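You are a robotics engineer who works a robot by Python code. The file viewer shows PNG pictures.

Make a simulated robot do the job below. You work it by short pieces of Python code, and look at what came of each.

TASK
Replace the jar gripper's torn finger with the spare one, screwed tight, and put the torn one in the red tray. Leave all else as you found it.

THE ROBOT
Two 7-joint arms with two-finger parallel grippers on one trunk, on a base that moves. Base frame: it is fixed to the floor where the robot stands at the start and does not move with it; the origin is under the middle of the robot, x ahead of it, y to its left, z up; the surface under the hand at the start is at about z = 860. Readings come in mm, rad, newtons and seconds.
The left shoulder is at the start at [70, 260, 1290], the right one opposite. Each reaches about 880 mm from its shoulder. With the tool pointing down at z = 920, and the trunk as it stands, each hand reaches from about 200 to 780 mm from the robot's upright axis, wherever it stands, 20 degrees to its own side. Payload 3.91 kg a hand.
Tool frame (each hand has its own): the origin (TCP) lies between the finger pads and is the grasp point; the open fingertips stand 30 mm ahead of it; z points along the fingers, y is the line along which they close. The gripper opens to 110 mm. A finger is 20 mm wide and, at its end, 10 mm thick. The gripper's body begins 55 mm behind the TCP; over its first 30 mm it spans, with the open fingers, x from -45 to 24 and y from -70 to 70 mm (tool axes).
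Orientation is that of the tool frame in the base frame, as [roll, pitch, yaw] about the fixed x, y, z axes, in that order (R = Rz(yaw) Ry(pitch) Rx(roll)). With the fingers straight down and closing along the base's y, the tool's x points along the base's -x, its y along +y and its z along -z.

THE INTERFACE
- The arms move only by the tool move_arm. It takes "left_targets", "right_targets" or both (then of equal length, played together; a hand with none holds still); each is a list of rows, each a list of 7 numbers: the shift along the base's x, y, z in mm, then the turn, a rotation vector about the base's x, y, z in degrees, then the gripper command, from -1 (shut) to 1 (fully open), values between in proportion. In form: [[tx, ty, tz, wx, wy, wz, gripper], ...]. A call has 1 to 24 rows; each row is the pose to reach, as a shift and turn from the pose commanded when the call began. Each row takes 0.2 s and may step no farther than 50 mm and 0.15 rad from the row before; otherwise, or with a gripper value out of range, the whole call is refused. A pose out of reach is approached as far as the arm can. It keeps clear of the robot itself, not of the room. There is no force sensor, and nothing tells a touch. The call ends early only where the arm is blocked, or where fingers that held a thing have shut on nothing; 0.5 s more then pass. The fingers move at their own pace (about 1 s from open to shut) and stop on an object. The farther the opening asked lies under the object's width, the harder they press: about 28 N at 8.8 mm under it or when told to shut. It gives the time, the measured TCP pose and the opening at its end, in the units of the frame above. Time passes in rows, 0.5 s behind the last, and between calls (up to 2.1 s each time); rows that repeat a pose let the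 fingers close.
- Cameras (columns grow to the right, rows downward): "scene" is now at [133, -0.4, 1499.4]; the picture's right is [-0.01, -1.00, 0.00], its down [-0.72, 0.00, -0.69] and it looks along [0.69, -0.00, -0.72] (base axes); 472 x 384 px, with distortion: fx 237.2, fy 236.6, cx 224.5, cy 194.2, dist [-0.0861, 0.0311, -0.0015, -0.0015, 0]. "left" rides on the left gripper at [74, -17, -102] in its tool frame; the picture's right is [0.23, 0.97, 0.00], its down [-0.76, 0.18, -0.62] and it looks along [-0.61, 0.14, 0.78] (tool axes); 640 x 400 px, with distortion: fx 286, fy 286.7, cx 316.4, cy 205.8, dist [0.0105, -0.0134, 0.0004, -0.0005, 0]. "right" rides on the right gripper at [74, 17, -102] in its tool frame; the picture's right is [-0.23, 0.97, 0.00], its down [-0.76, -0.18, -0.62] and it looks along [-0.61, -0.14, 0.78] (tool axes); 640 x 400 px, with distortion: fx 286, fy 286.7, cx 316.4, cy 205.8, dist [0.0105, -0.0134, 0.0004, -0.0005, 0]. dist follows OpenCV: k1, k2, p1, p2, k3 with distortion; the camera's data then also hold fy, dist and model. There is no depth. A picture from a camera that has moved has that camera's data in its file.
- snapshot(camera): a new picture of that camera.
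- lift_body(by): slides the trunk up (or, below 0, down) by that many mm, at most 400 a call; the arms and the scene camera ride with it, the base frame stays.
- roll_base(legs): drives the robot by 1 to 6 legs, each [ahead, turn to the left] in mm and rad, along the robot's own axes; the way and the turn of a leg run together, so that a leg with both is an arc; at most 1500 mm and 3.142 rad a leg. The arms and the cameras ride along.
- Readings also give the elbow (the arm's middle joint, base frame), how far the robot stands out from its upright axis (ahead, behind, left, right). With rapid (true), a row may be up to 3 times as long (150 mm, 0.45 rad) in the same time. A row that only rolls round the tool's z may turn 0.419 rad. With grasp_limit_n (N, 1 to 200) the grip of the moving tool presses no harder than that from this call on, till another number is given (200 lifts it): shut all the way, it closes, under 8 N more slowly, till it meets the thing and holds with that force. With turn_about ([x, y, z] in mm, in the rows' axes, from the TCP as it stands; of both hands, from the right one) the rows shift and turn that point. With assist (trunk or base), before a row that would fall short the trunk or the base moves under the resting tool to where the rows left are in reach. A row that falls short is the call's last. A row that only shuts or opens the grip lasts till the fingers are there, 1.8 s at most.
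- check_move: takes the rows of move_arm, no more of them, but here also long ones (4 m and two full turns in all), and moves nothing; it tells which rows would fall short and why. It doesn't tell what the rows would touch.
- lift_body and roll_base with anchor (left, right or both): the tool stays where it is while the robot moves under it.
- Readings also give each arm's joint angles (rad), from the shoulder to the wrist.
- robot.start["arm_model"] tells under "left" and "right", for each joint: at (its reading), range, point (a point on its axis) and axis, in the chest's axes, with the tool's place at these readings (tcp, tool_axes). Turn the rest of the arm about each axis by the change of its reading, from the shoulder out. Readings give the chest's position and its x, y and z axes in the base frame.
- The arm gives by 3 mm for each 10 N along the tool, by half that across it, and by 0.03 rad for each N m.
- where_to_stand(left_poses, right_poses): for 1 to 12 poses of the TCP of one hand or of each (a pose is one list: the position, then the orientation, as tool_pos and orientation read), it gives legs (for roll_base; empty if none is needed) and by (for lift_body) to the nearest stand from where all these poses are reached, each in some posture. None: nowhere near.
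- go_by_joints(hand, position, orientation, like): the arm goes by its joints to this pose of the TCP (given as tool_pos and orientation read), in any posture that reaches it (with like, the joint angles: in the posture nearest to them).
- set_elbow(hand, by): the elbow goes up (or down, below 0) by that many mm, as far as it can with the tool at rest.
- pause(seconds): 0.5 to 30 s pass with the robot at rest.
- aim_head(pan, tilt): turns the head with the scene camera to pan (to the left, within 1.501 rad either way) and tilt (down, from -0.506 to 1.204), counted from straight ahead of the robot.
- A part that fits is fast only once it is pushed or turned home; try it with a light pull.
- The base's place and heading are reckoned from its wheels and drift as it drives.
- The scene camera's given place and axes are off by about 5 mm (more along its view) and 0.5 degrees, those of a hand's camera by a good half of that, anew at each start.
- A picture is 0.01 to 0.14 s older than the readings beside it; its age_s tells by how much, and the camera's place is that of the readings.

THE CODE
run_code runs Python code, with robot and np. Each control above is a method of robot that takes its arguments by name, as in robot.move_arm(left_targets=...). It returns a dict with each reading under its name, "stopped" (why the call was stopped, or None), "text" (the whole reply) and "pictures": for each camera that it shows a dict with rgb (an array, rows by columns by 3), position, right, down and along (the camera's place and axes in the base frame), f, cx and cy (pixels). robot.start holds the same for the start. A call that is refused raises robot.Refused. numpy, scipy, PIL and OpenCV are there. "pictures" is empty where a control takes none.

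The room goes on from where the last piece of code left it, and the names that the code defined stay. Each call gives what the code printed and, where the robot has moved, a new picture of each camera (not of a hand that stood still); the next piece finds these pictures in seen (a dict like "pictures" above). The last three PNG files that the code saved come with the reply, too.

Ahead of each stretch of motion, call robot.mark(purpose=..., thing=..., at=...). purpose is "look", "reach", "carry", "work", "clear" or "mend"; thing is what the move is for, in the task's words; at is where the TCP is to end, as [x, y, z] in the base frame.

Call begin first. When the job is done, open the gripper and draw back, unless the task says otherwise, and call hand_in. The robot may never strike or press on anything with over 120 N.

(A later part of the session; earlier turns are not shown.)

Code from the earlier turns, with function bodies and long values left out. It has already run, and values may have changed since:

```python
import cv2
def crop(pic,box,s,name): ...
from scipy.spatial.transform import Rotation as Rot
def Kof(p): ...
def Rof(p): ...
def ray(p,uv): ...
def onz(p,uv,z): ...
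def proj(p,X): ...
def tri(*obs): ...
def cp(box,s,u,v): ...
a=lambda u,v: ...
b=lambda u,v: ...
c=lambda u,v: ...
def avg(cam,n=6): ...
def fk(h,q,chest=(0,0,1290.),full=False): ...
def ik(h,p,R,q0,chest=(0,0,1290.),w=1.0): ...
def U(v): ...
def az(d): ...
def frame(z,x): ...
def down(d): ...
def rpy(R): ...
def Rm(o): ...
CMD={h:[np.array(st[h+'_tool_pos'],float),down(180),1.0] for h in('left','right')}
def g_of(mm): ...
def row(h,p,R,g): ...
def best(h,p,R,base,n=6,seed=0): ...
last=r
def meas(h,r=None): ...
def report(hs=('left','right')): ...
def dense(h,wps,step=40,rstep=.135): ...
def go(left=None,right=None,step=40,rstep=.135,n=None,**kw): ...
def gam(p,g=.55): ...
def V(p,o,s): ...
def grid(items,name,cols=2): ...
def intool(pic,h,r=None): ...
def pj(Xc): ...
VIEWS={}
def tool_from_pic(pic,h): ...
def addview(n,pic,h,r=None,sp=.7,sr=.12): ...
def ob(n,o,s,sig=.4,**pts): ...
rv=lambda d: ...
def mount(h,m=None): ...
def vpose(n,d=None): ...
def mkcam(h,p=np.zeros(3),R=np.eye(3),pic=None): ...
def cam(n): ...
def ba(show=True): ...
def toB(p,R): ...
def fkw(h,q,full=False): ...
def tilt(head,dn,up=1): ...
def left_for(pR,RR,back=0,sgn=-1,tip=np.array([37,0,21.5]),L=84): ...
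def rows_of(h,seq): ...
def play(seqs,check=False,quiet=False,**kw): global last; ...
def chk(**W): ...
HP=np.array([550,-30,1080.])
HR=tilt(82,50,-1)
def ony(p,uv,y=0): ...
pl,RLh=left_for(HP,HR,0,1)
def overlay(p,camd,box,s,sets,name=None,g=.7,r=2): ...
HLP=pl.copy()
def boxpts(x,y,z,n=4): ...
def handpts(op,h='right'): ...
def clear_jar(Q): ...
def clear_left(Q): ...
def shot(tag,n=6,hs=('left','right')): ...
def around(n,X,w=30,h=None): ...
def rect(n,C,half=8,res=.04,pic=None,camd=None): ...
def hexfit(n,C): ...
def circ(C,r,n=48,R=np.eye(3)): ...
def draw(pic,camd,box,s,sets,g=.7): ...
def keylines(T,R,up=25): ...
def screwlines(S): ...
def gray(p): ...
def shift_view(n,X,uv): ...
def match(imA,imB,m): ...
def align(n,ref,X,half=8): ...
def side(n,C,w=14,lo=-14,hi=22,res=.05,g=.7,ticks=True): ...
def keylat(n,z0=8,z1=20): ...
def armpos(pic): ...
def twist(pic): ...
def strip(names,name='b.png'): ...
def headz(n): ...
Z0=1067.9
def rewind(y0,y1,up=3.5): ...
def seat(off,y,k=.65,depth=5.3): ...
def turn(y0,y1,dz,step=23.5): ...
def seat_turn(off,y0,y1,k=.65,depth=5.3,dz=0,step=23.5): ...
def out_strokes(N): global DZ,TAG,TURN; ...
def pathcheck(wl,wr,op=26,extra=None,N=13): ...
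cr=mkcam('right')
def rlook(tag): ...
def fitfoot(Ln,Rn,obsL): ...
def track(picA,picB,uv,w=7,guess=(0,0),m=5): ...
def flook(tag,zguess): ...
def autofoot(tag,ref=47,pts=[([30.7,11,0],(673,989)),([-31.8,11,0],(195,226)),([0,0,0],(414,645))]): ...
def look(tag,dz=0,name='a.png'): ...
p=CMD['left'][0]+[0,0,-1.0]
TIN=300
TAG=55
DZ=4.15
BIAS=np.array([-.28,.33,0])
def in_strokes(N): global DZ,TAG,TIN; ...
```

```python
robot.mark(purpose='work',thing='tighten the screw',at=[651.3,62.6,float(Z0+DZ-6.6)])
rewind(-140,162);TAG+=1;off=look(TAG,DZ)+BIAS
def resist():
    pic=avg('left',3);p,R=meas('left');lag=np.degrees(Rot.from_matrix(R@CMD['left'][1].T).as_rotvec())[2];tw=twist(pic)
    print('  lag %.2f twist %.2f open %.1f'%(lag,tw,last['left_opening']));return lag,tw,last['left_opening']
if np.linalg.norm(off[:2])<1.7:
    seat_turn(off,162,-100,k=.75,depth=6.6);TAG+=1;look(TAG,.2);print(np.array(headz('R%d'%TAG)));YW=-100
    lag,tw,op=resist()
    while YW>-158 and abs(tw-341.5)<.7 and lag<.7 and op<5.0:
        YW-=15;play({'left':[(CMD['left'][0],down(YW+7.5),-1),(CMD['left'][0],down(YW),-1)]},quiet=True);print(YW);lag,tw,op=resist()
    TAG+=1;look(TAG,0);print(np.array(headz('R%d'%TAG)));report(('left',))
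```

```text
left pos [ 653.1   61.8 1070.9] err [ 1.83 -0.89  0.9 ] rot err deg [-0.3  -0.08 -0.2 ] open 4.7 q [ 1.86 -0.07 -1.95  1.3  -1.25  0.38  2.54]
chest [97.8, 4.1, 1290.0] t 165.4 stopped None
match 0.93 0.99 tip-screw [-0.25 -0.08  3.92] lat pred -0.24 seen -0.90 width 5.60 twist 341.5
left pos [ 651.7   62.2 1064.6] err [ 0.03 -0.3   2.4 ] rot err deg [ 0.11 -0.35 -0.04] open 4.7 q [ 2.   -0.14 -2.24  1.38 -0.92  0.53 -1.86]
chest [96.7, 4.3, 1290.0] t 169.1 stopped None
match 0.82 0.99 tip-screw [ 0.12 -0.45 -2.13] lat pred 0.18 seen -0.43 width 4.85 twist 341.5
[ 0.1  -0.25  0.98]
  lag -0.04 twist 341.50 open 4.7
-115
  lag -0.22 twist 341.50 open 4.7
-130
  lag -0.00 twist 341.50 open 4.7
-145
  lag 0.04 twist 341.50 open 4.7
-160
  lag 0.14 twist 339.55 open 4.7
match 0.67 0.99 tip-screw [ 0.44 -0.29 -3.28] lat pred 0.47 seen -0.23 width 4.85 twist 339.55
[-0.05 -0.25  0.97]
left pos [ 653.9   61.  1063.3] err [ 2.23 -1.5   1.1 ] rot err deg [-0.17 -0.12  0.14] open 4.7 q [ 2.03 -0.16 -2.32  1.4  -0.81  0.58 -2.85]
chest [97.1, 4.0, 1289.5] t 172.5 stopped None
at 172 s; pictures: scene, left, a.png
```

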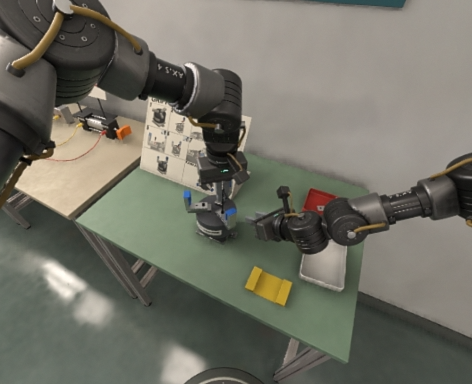

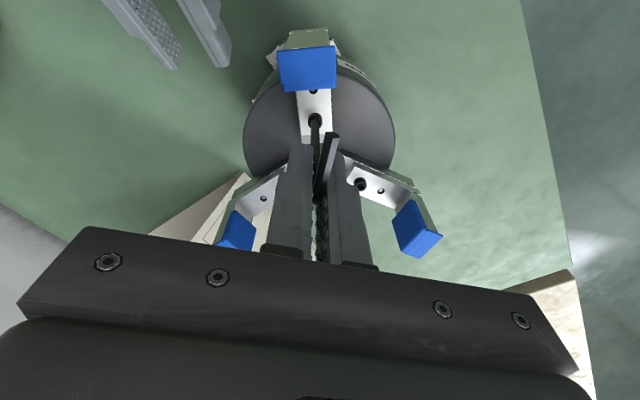

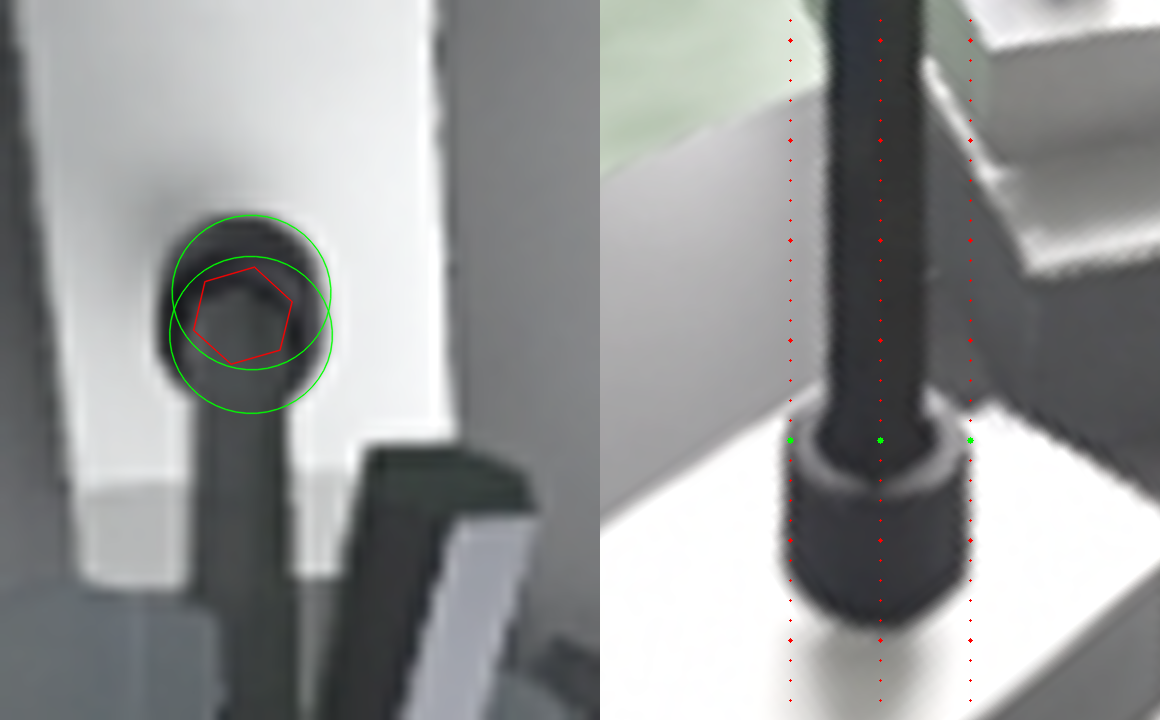

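```python
print([l for l in last['text'].split('\n') if 'allow' in l])
for YW in (-164,-168):
    if not play({'left':[(CMD['left'][0],down(YW),-1)]},check=True): break
    play({'left':[(CMD['left'][0],down(YW),-1)]});lag,tw,op=resist()
    if op>5.3 or tw<333: break
TAG+=1;look(TAG,0);print(np.array(headz('R%d'%TAG)));print([l for l in last['text'].split('\n') if 'allow' in l])
grid([(gam(VIEWS['L%d'%t]['pic']),(290,100,360,220),6) for t in (TAG-2,TAG-1,TAG)],'b.png',3)
```

```text
["left joints allow a turn about the tool's z of: [0.349, -6.109]"]
1 rows: every row is in reach
left pos [ 654.1   60.8 1063.3] err [ 2.43 -1.7   1.1 ] rot err deg [0.04 0.19 0.59] open 4.8 q [ 2.04 -0.17 -2.34  1.39 -0.79  0.59 -2.9 ]
chest [96.6, 3.8, 1289.4] t 173.0 stopped None
  lag 0.59 twist 339.05 open 4.8
1 rows: every row is in reach
left pos [ 654.2   60.8 1063.3] err [ 2.53 -1.7   1.1 ] rot err deg [0.27 0.29 0.24] open 4.8 q [ 2.04 -0.18 -2.35  1.4  -0.77  0.6  -2.97]
chest [97.3, 3.8, 1289.4] t 173.5 stopped None
  lag 0.24 twist 339.20 open 4.8
match 0.75 0.99 tip-screw [-0.16 -0.16 -2.21] lat pred -0.13 seen -0.25 width 4.80 twist 338.2
[-0.1  -0.2   0.96]
["left joints allow a turn about the tool's z of: [0.175, -6.283]"]
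at 173 s; pictures: scene, left, a.png, b.png
```

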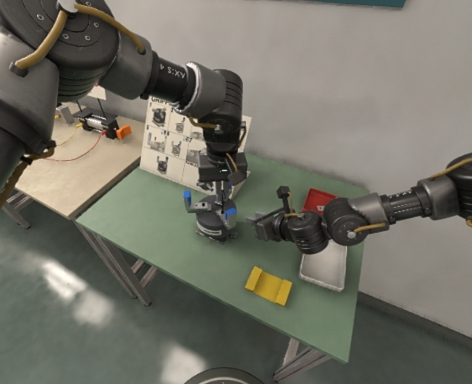

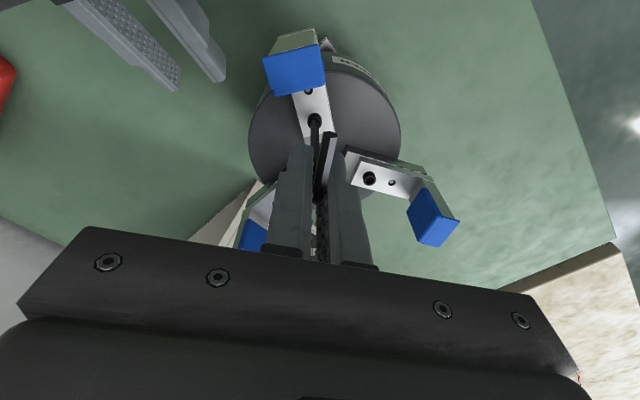

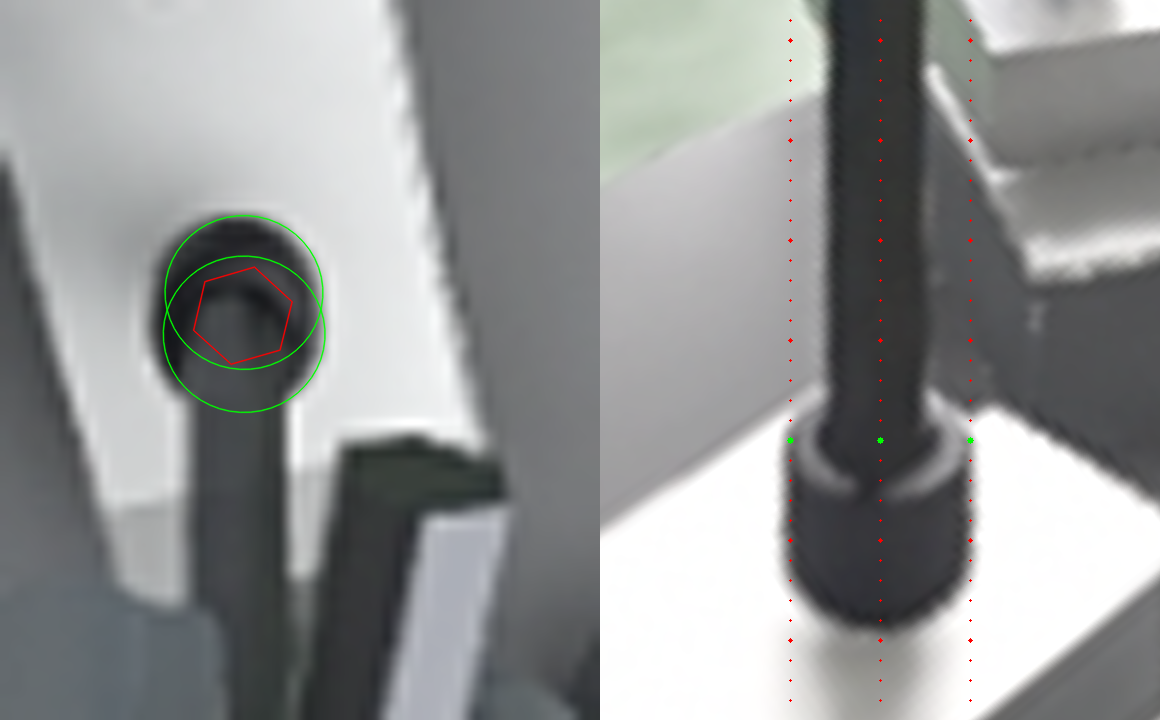

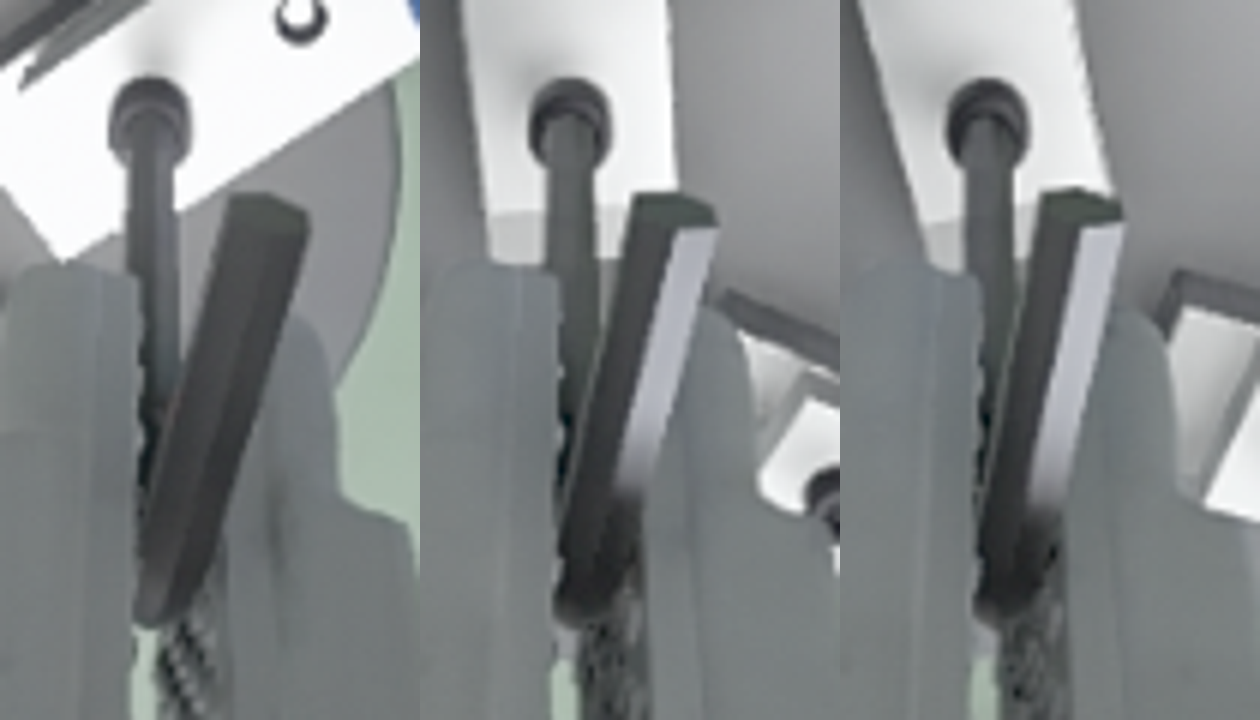

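```python
def twist(pic):
    g=cv2.resize(gray(pic)[134:138,320:345],None,fx=20,fy=1,interpolation=cv2.INTER_CUBIC).mean(0);return round(320+(40+np.gradient(g)[40:240].argmin())/20+13.4,2)
print([twist(VIEWS['L%d'%t]['pic']) for t in (13,14,55,TAG-4,TAG-2,TAG-1,TAG)])
for YW in (-172,-176):
    if not play({'left':[(CMD['left'][0],down(YW),-1)]},check=True): break
    play({'left':[(CMD['left'][0],down(YW),-1)]});lag,tw,op=resist()
    if op>5.3: break
TAG+=1;look(TAG,0);print(np.array(headz('R%d'%TAG)));print([l for l in last['text'].split('\n') if 'allow' in l])
grid([(gam(VIEWS['L%d'%t]['pic']),(290,100,360,220),6) for t in (TAG-2,TAG-1,TAG)],'b.png',3)
```

```text
[np.float64(340.8), np.float64(335.9), np.float64(340.8), np.float64(340.85), np.float64(340.85), np.float64(337.9), np.float64(335.9)]
1 rows: every row is in reach
left pos [ 654.1   60.8 1063.2] err [ 2.43 -1.7   1.  ] rot err deg [0.22 0.32 0.17] open 5.0 q [ 2.05 -0.19 -2.38  1.4  -0.73  0.61 -3.01]
chest [97.5, 3.5, 1291.3] t 174.1 stopped None
  lag 0.17 twist 335.40 open 5.0
1 rows: every row is in reach
left pos [ 653.9   60.9 1063.2] err [ 2.23 -1.6   1.  ] rot err deg [0.25 0.25 0.56] open 4.9 q [ 2.09 -0.22 -2.47  1.42 -0.61  0.64 -3.01]
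chest [97.1, 3.4, 1289.5] t 174.8 stopped None
  lag 0.56 twist 339.25 open 4.9
match 0.81 0.99 tip-screw [-0.11 -0.2  -2.36] lat pred -0.08 seen -0.48 width 4.85 twist 339.25
[-0.1  -0.25  0.96]
["left joints allow a turn about the tool's z of: [0.0, -6.283]"]
at 175 s; pictures: scene, left, a.png, b.png
```

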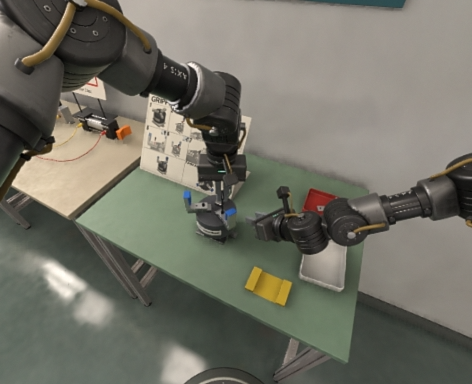

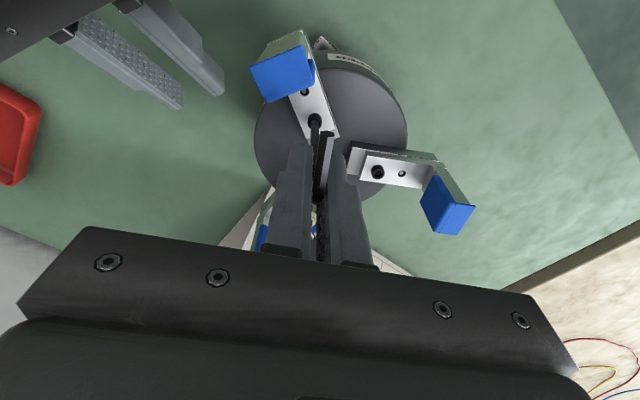

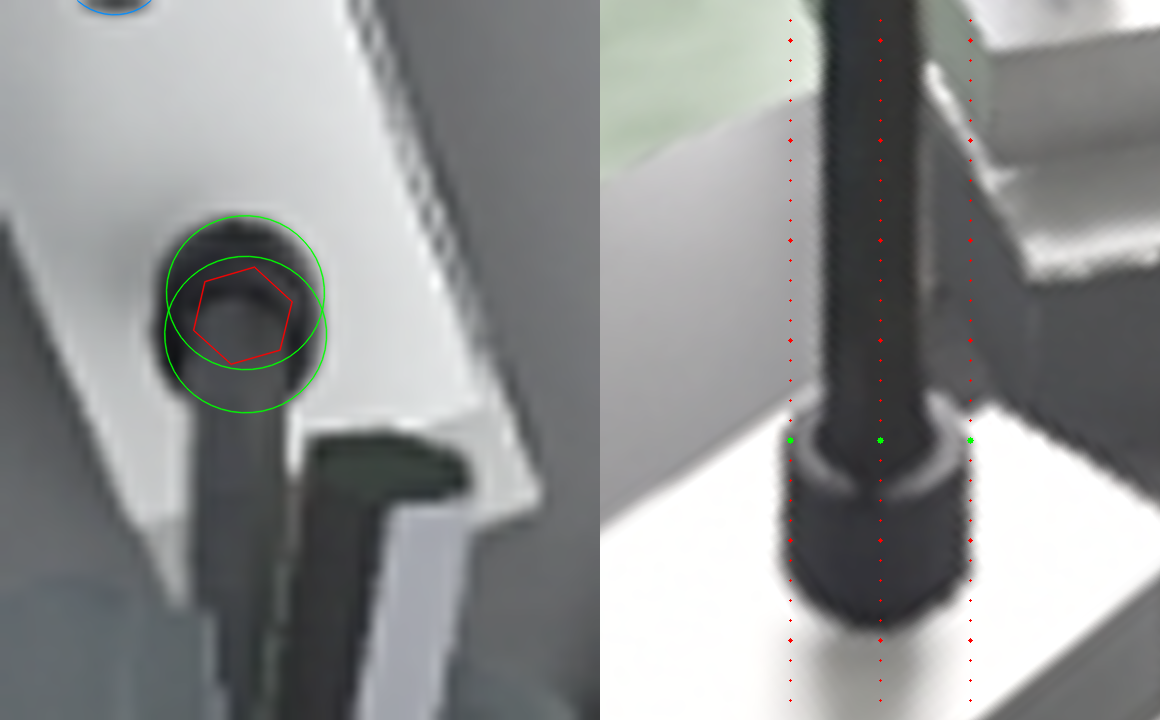

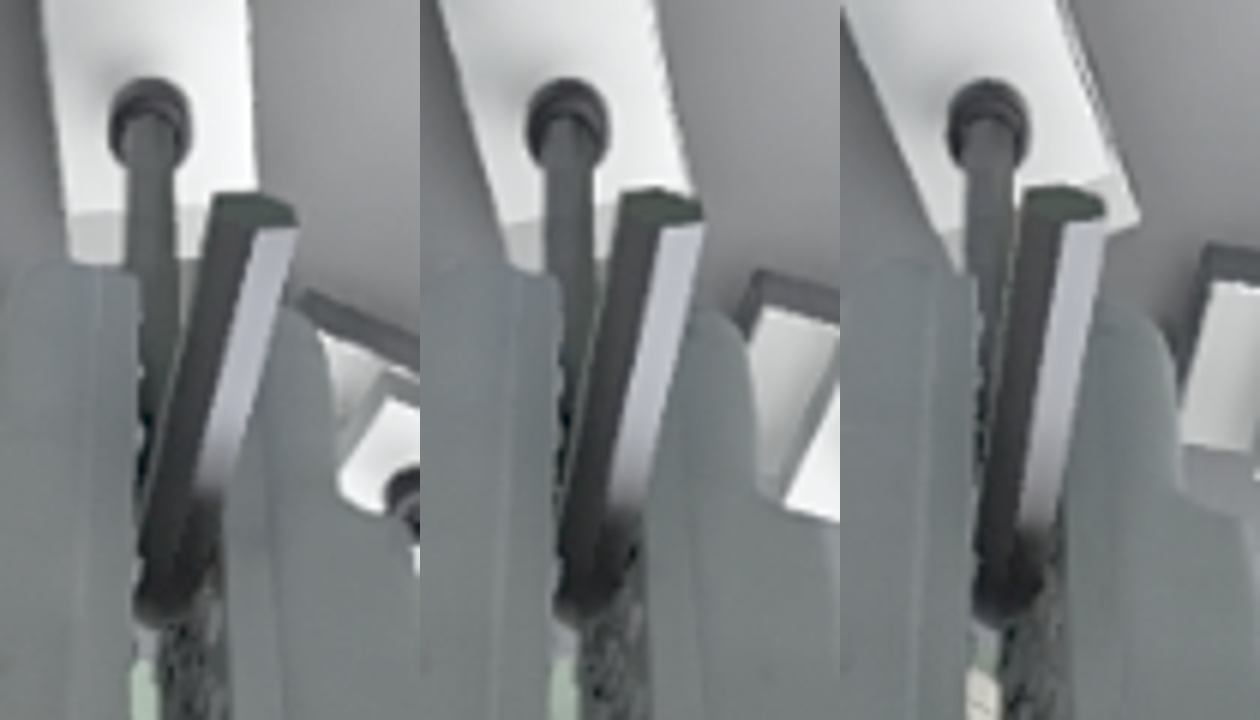

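```python
play({'left':[(CMD['left'][0],down(y),-1) for y in (-171,-166)]});TAG+=1;look(TAG,0);print(np.array(headz('R%d'%TAG)))
grid([(gam(VIEWS['L%d'%t]['pic']),(290,100,360,220),6) for t in (TAG-4,TAG-1,TAG)],'b.png',3);print(TAG)
```

```text
left pos [ 653.1   62.2 1063.3] err [ 1.43 -0.3   1.1 ] rot err deg [ 0.02  0.06 -0.16] open 4.7 q [ 2.08 -0.21 -2.44  1.42 -0.65  0.62 -2.87]
chest [96.8, 3.3, 1289.5] t 175.6 stopped None
match 0.72 0.99 tip-screw [ 0.53 -0.34 -2.78] lat pred 0.57 seen -0.38 width 4.85 twist 339.6
[-0.05 -0.3   0.96]
69
at 176 s; pictures: scene, left, a.png, b.png
```

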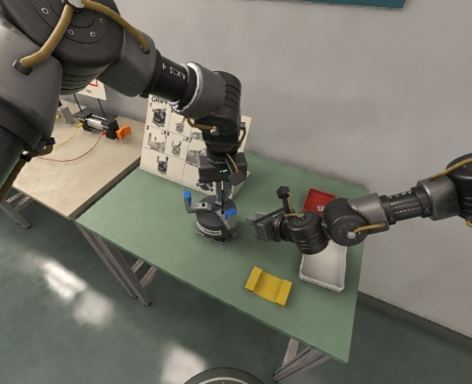

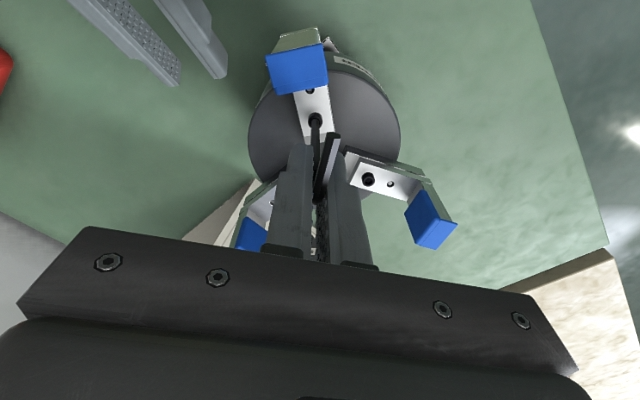

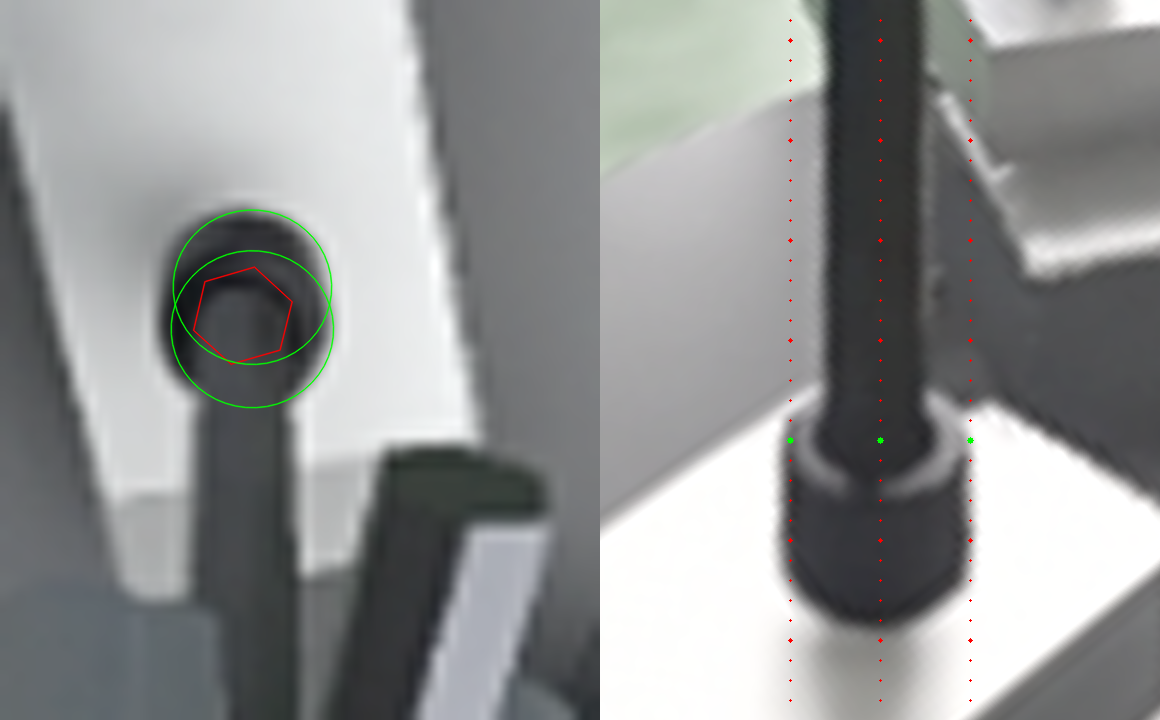

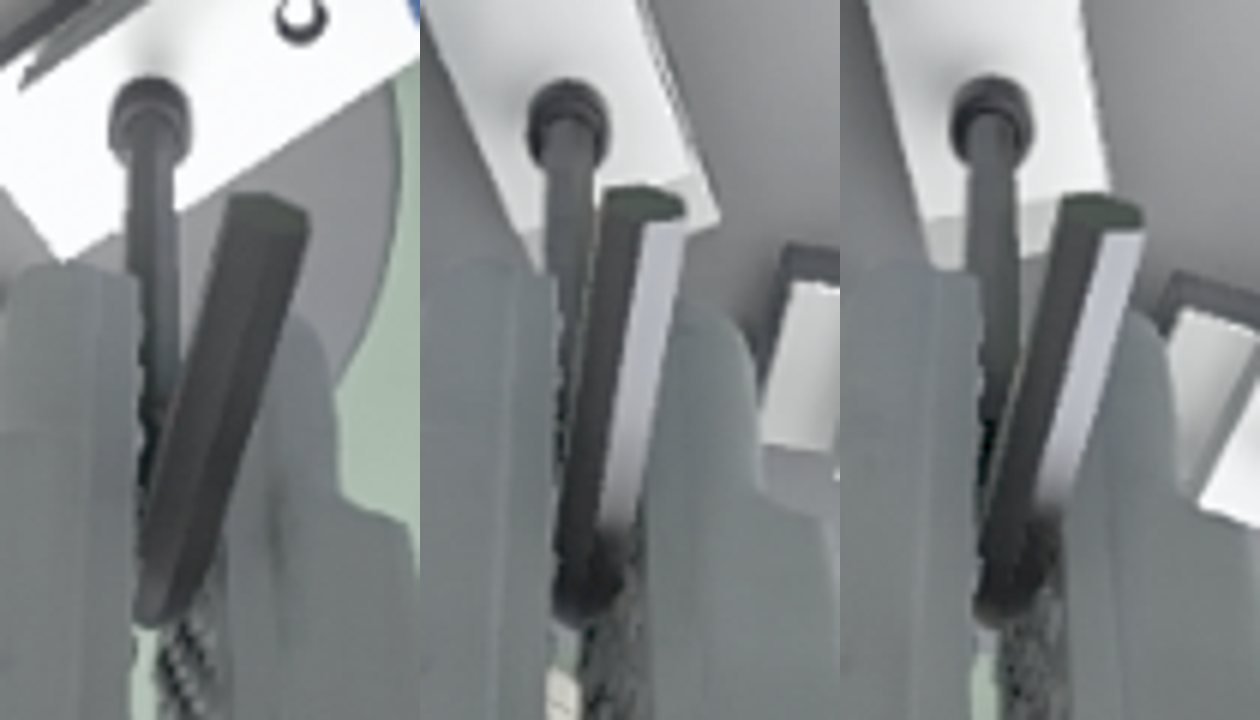

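```python
DZ=-.05
robot.mark(purpose='work',thing='tighten the screw',at=[651.3,62.6,float(Z0+DZ-5.8)])
play({'left':[(CMD['left'][0],down(-162),-1)]},quiet=True) if 0 else None
p=CMD['left'][0].copy();p[2]=Z0+DZ+3.5
play({'left':[(CMD['left'][0]+[0,0,1.5],down(-162),-1),(p-[0,0,3],down(-162),-1)]+[(p,down(y),-1) for y in np.linspace(-162,138,14)]+[(p-[0,0,2.3],down(138),-1)]})
TAG+=1;off=look(TAG,DZ,'b.png')+BIAS;print(np.array(headz('R%d'%TAG)))
if np.linalg.norm(off[:2])<1.8:
    seat(off,138,k=.8,depth=6);TAG+=1;o=look(TAG,DZ)
```

```text
left pos [ 654.1   61.6 1067.6] err [ 2.43 -0.9  -1.45] rot err deg [ 0.27 -0.09 -0.03] open 4.7 q [ 1.86 -0.08 -1.97  1.29 -1.25  0.39  2.12]
chest [98.3, 4.6, 1291.6] t 179.3 stopped None
match 0.91 0.99 tip-screw [0.42 0.06 1.61] lat pred 0.41 seen -0.50 width 4.80 twist 340.8
[-0.1  -0.35  0.97]
left pos [ 652.7   60.5 1063.2] err [ 1.14 -1.69  1.35] rot err deg [ 0.24 -0.3  -0.15] open 4.7 q [ 1.85 -0.08 -1.97  1.3  -1.24  0.37  2.12]
chest [98.2, 4.7, 1291.7] t 180.3 stopped None
match 0.9 0.99 tip-screw [ 0.44 -0.81 -2.97] lat pred 0.54 seen -0.53 width 4.85 twist 338.85
at 180 s; pictures: scene, left, b.png, a.png
```

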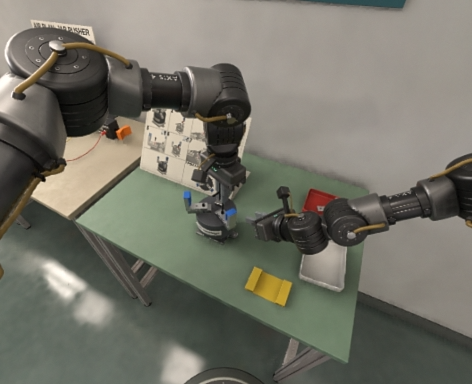

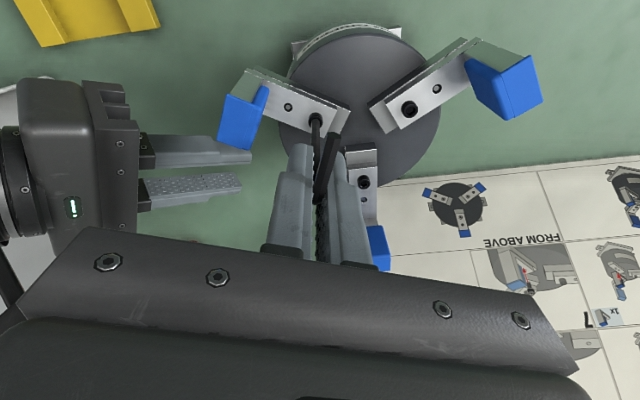

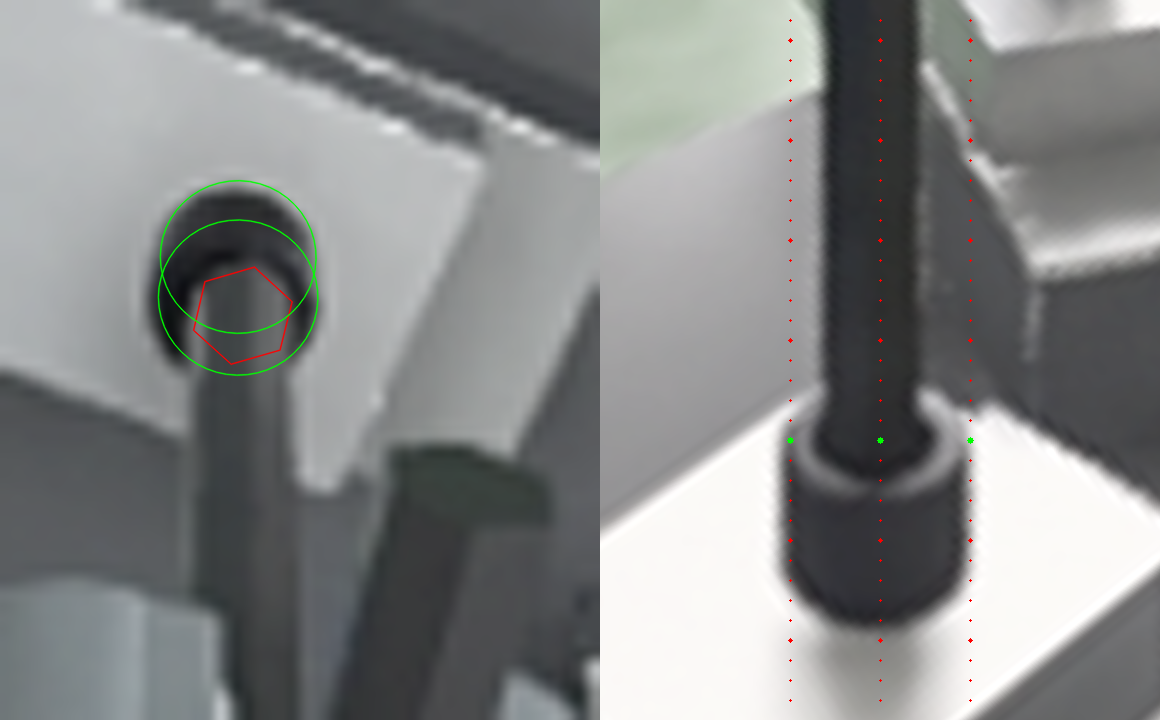

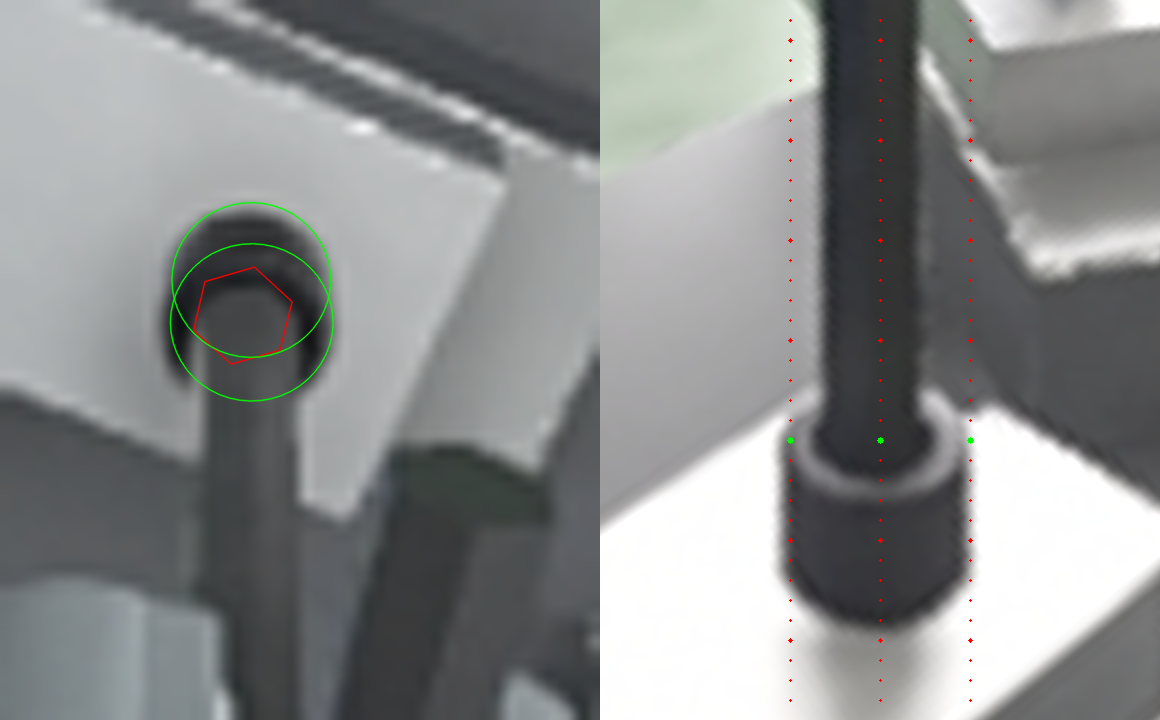

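```python
def twist(pic):
    g=cv2.resize(gray(pic)[133:136,314:345],None,fx=20,fy=1,interpolation=cv2.INTER_CUBIC).mean(0);return round(314+(60+np.gradient(g)[60:360].argmin())/20,2)
print([twist(VIEWS['L%d'%t]['pic']) for t in range(65,72)])
pics=[VIEWS['L%d'%TAG]['pic']];y0=138
for YW in (124,118):
    play({'left':[(CMD['left'][0],down(y),-1) for y in np.linspace(y0,YW,1+int(np.ceil((y0-YW)/5)))[1:]]});y0=YW;lag,tw,op=resist();pics.append(avg('left',3))
    if op>5.6: break
grid([(gam(p_),(290,100,360,220),6) for p_ in pics],'b.png',3)
```

```text
[np.float64(321.4), np.float64(325.0), np.float64(322.5), np.float64(320.15), np.float64(326.45), np.float64(323.5), np.float64(326.45)]
left pos [ 653.2   62.  1062.7] err [ 1.64 -0.19  0.85] rot err deg [ 0.23 -0.03  0.56] open 4.6 q [ 1.87 -0.09 -2.    1.29 -1.21  0.41  1.9 ]
chest [96.2, 5.3, 1291.4] t 181.4 stopped None
  lag 0.56 twist 320.15 open 4.6
left pos [ 653.2   62.1 1062.7] err [ 1.64 -0.09  0.85] rot err deg [ 0.3  -0.07  0.66] open 5.6 q [ 1.87 -0.09 -2.01  1.3  -1.2   0.41  1.8 ]
chest [96.1, 5.3, 1291.4] t 182.2 stopped None
  lag 0.66 twist 329.15 open 5.6
at 182 s; pictures: scene, left, b.png
```

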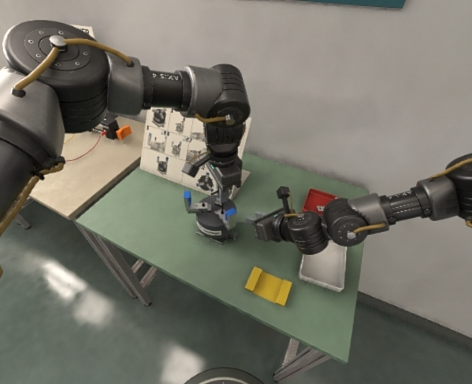

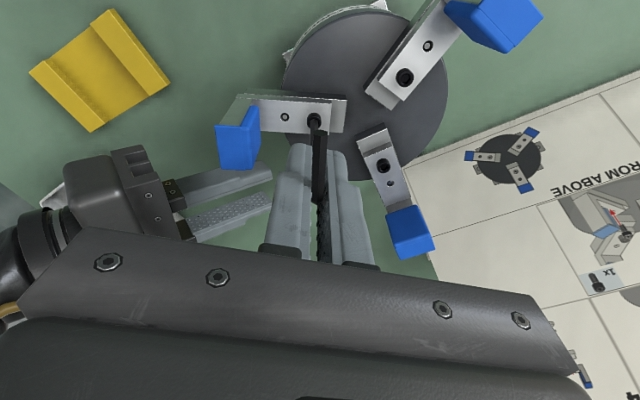

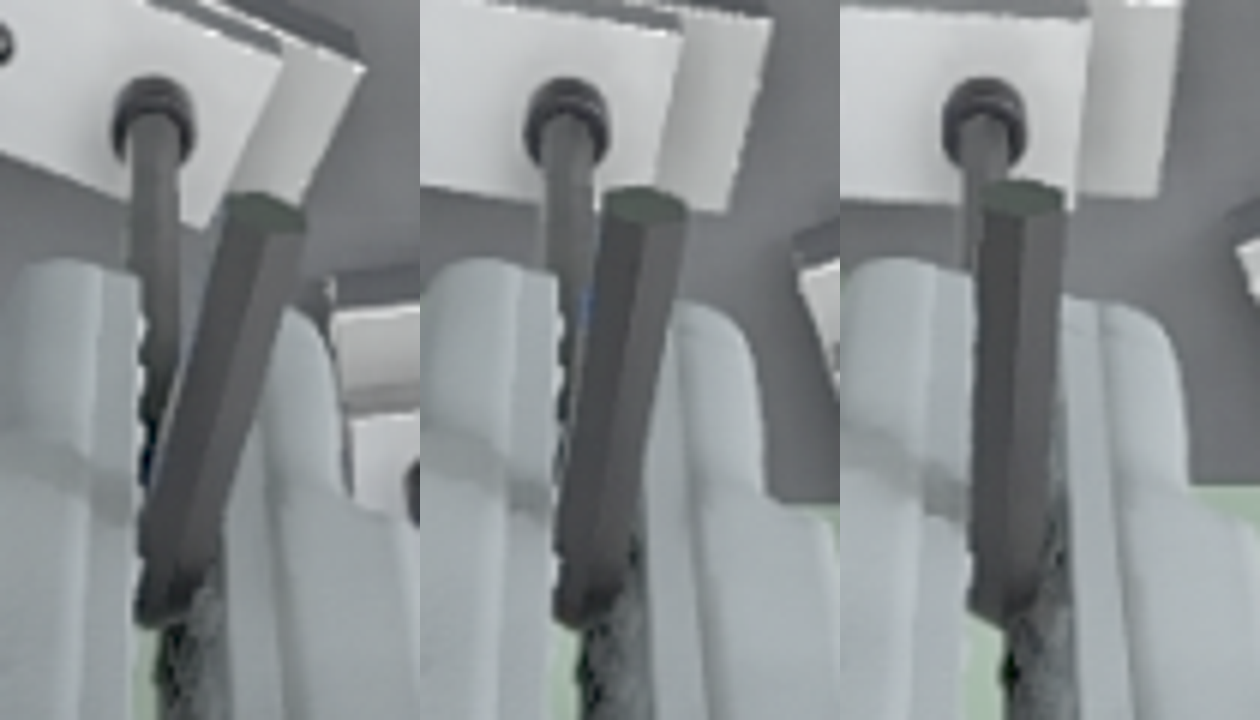

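```python
p=CMD['left'][0].copy()
robot.mark(purpose='clear',thing='hex key from the screw',at=(p+[0,0,40]).tolist())
play({'left':[(p,down(126),-1),(p,down(134),-1),(p+[0,0,2],down(137),-1)]+[(p+[0,0,z],down(137),-1) for z in (6,12,25,40)]})
TAG+=1;look(TAG,0);print(np.array(headz('R%d'%TAG)),TAG)
Ln,Rn='L%d'%TAG,'R%d'%TAG
grid([(gam(R10,.7),(60,30,220,210),4),(gam(VIEWS[Rn]['pic'],.7),(60,30,220,210),4)],'b.png');crop(gam(VIEWS[Ln]['pic'],.8),(210,20,450,220),5,'c.png')
```

```text
left pos [ 654.7   61.7 1100. ] err [ 3.14 -0.49 -1.85] rot err deg [-0.23  0.06 -0.12] open 4.4 q [ 1.95 -0.09 -2.01  1.31 -1.21  0.49  2.12]
chest [97.2, 4.9, 1289.4] t 184.0 stopped None
match 0.91 0.99 tip-screw [ 1.36 -0.24 34.59] lat pred 1.38 seen -0.23 width 3.95 twist 326.5
[-0.05 -0.3   0.91] 72
at 184 s; pictures: scene, left, a.png, b.png, c.png
```

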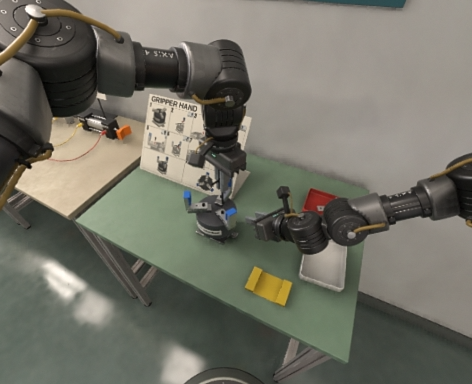

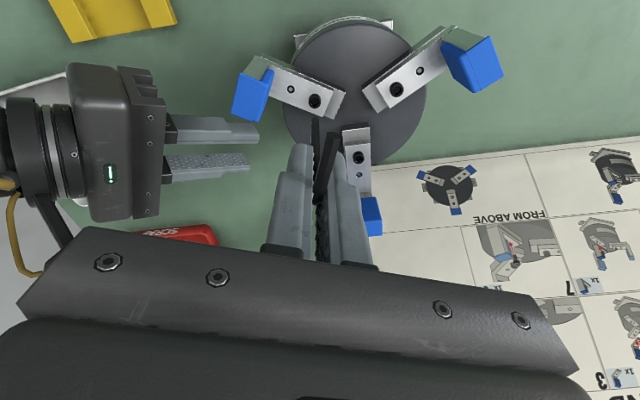

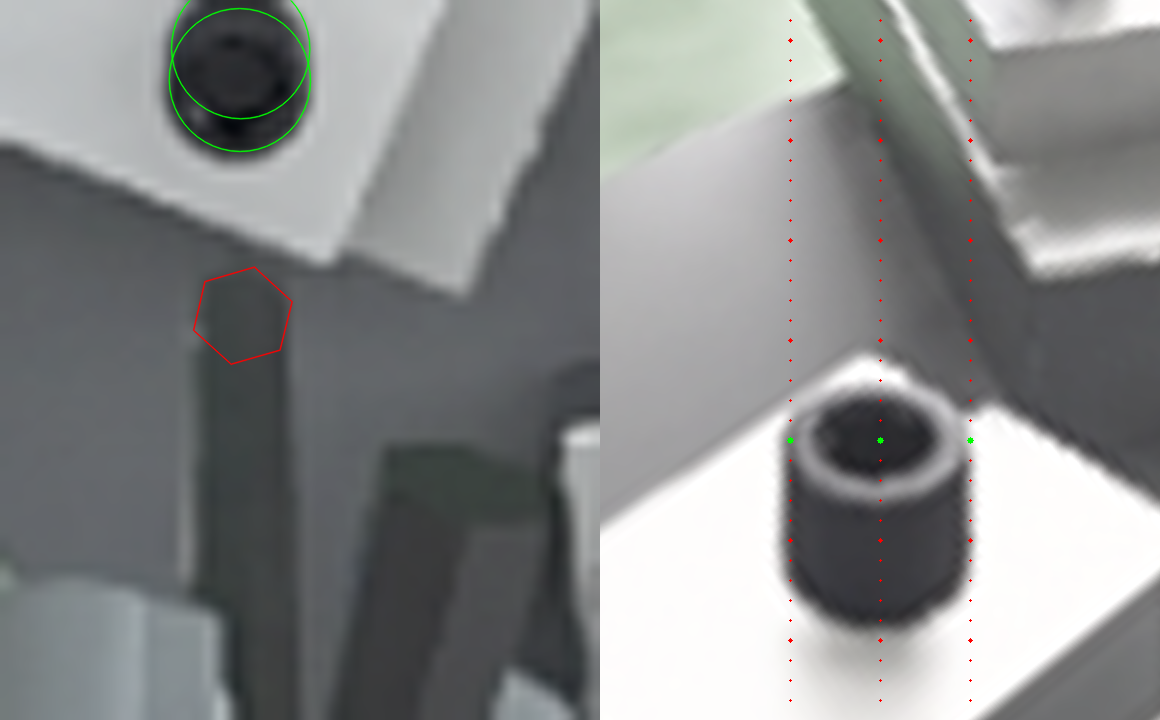

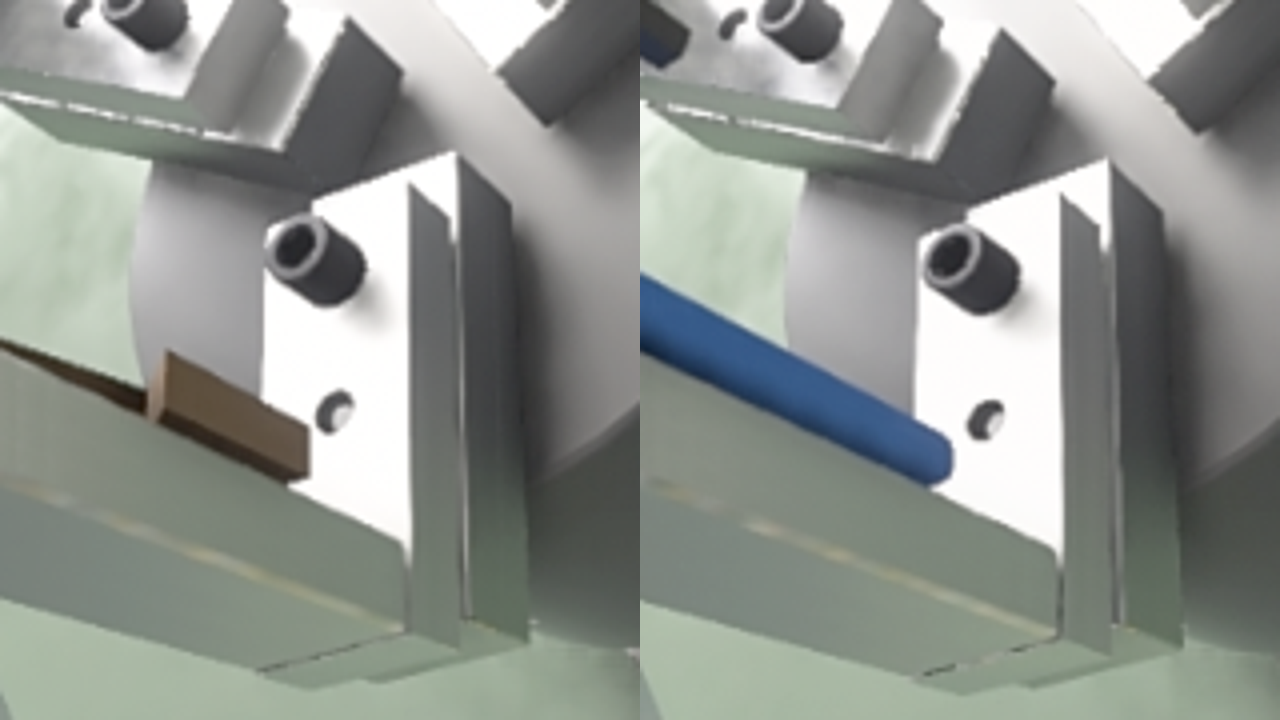

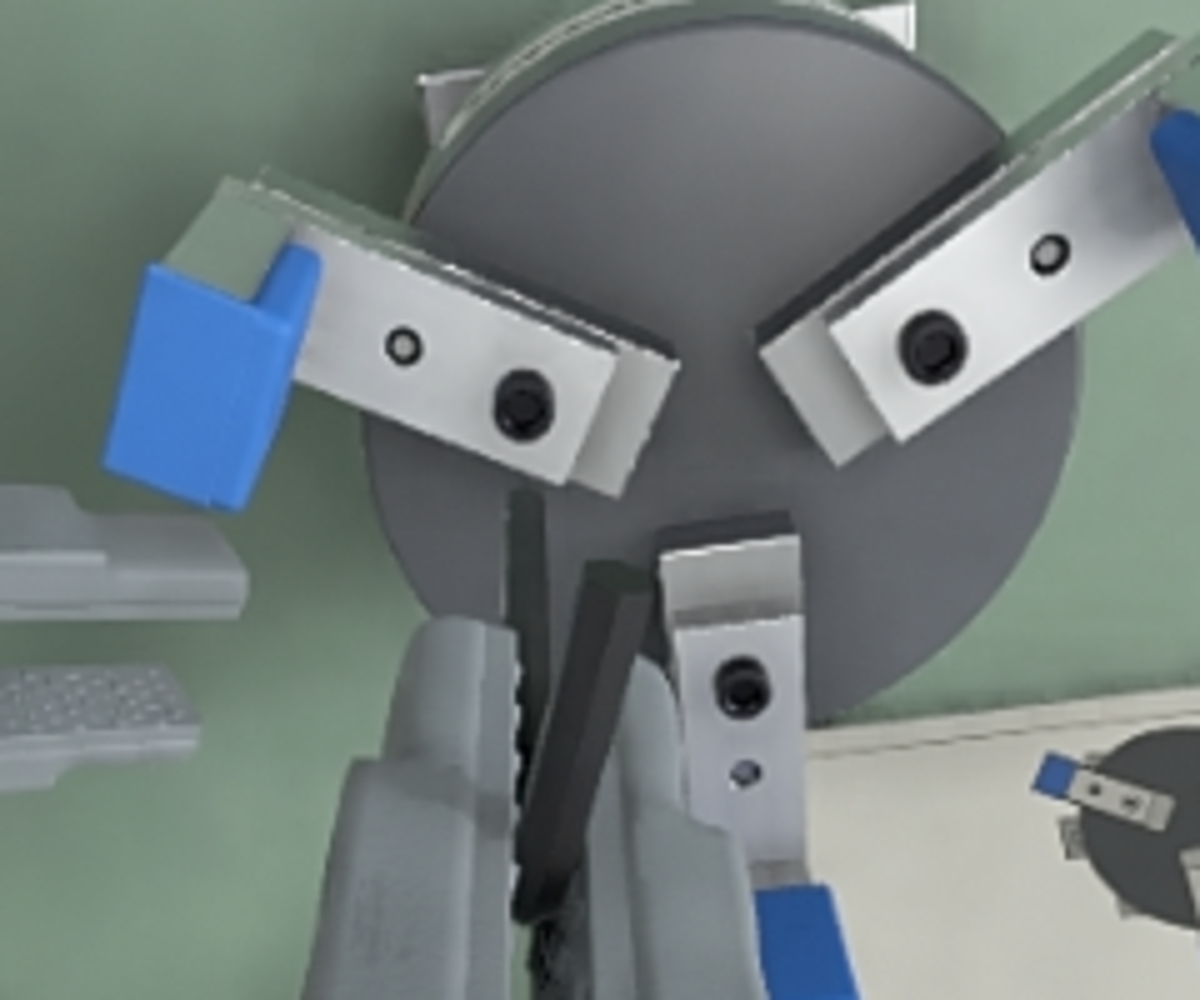

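```python
wr=[([600,-110,1020],tilt(42,55)@rv([0,0,45]),g_of(26)),([560,-130,1090],tilt(60,75,1)@rv([0,0,105]),g_of(26)),(HP-HR[:,2]*42,HR,g_of(26))]
wl=[([640,68,1140],down(140),-1),([600,70,1142],rv([-12,0,0])@down(155),-1),(HLP,RLh,-1)]
pathcheck(wl,wr)
robot.mark(purpose='carry',thing='hex key',at=HLP.tolist())
if go(right=wr,left=wl,check=True):
    go(right=wr,left=wl);shot(80);pL,RL=vpose('L80');pR,RR=vpose('R80')
    for z in (86,49,30): print(z,'in right',RR.T@(pL+RL@[.3,-.2,z]-pR))
    overlay(R80,cr,(240,30,380,230),6,[[[x,0,21+42] for x in (37,20,0,-19)],[RR.T@(pL+RL@[.3,-.2,z]-pR) for z in (86,69,49,30)]],'b.png');
```

```text
0.0 [652. -38. 960.] [ 652.   62. 1102.] jarR 25 jarL 30 hands 65 minz 933 1016
0.08 [637. -59. 978.] [ 643.   66. 1130.] jarR 45 jarL 31 hands 94 minz 946 1044
0.17 [621. -80. 995.] [ 632.   68. 1140.] jarR 64 jarL 33 hands 107 minz 960 1054
0.25 [ 606. -102. 1013.] [ 620.   69. 1141.] jarR 85 jarL 30 hands 106 minz 976 1055
0.33 [ 594. -113. 1031.] [ 608.   70. 1142.] jarR 98 jarL 30 hands 106 minz 993 1057
0.42 [ 583. -118. 1050.] [ 598.   68. 1140.] jarR 105 jarL 30 hands 106 minz 1012 1056
0.5 [ 573. -124. 1068.] [ 593.   61. 1134.] jarR 115 jarL 27 hands 92 minz 1031 1052
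0.58 [ 562. -129. 1086.] [ 587.   54. 1127.] jarR 128 jarL 29 hands 83 minz 1051 1049
0.67 [ 558. -118. 1094.] [ 581.   47. 1121.] jarR 121 jarL 38 hands 75 minz 1058 1046
0.75 [ 555. -103. 1098.] [ 576.   39. 1114.] jarR 111 jarL 50 hands 68 minz 1062 1043
0.83 [ 552.  -87. 1103.] [ 570.   32. 1108.] jarR 103 jarL 54 hands 58 minz 1068 1042
0.92 [ 549.  -72. 1108.] [ 564.   25. 1101.] jarR 97 jarL 55 hands 40 minz 1075 1040
1.0 [ 546.  -57. 1112.] [ 559.   18. 1095.] jarR 92 jarL 54 hands 21 minz 1083 1040
20 rows: every row is in reach
left pos [ 559.9   15.7 1094.9] err [ 1.23 -2.36 -0.07] rot err deg [-0.02 -0.17 -0.23] open 4.4 q [ 1.53  0.43 -1.59  1.85 -0.72  0.26  2.85]
right pos [ 545.5  -57.  1111.1] err [-0.74 -0.27 -1.07] rot err deg [-0.09  0.22 -0.04] open 25.6 q [ 1.92  0.74 -1.97  2.29 -0.6  -0.05  1.77]
chest [98.3, 5.4, 1290.9] t 188.5 stopped None
86 in right [38.45 -3.55 61.57]
49 in right [ 1.45 -3.46 61.52]
30 in right [-17.55  -3.42  61.49]
at 189 s; pictures: scene, right, left, b.png
```

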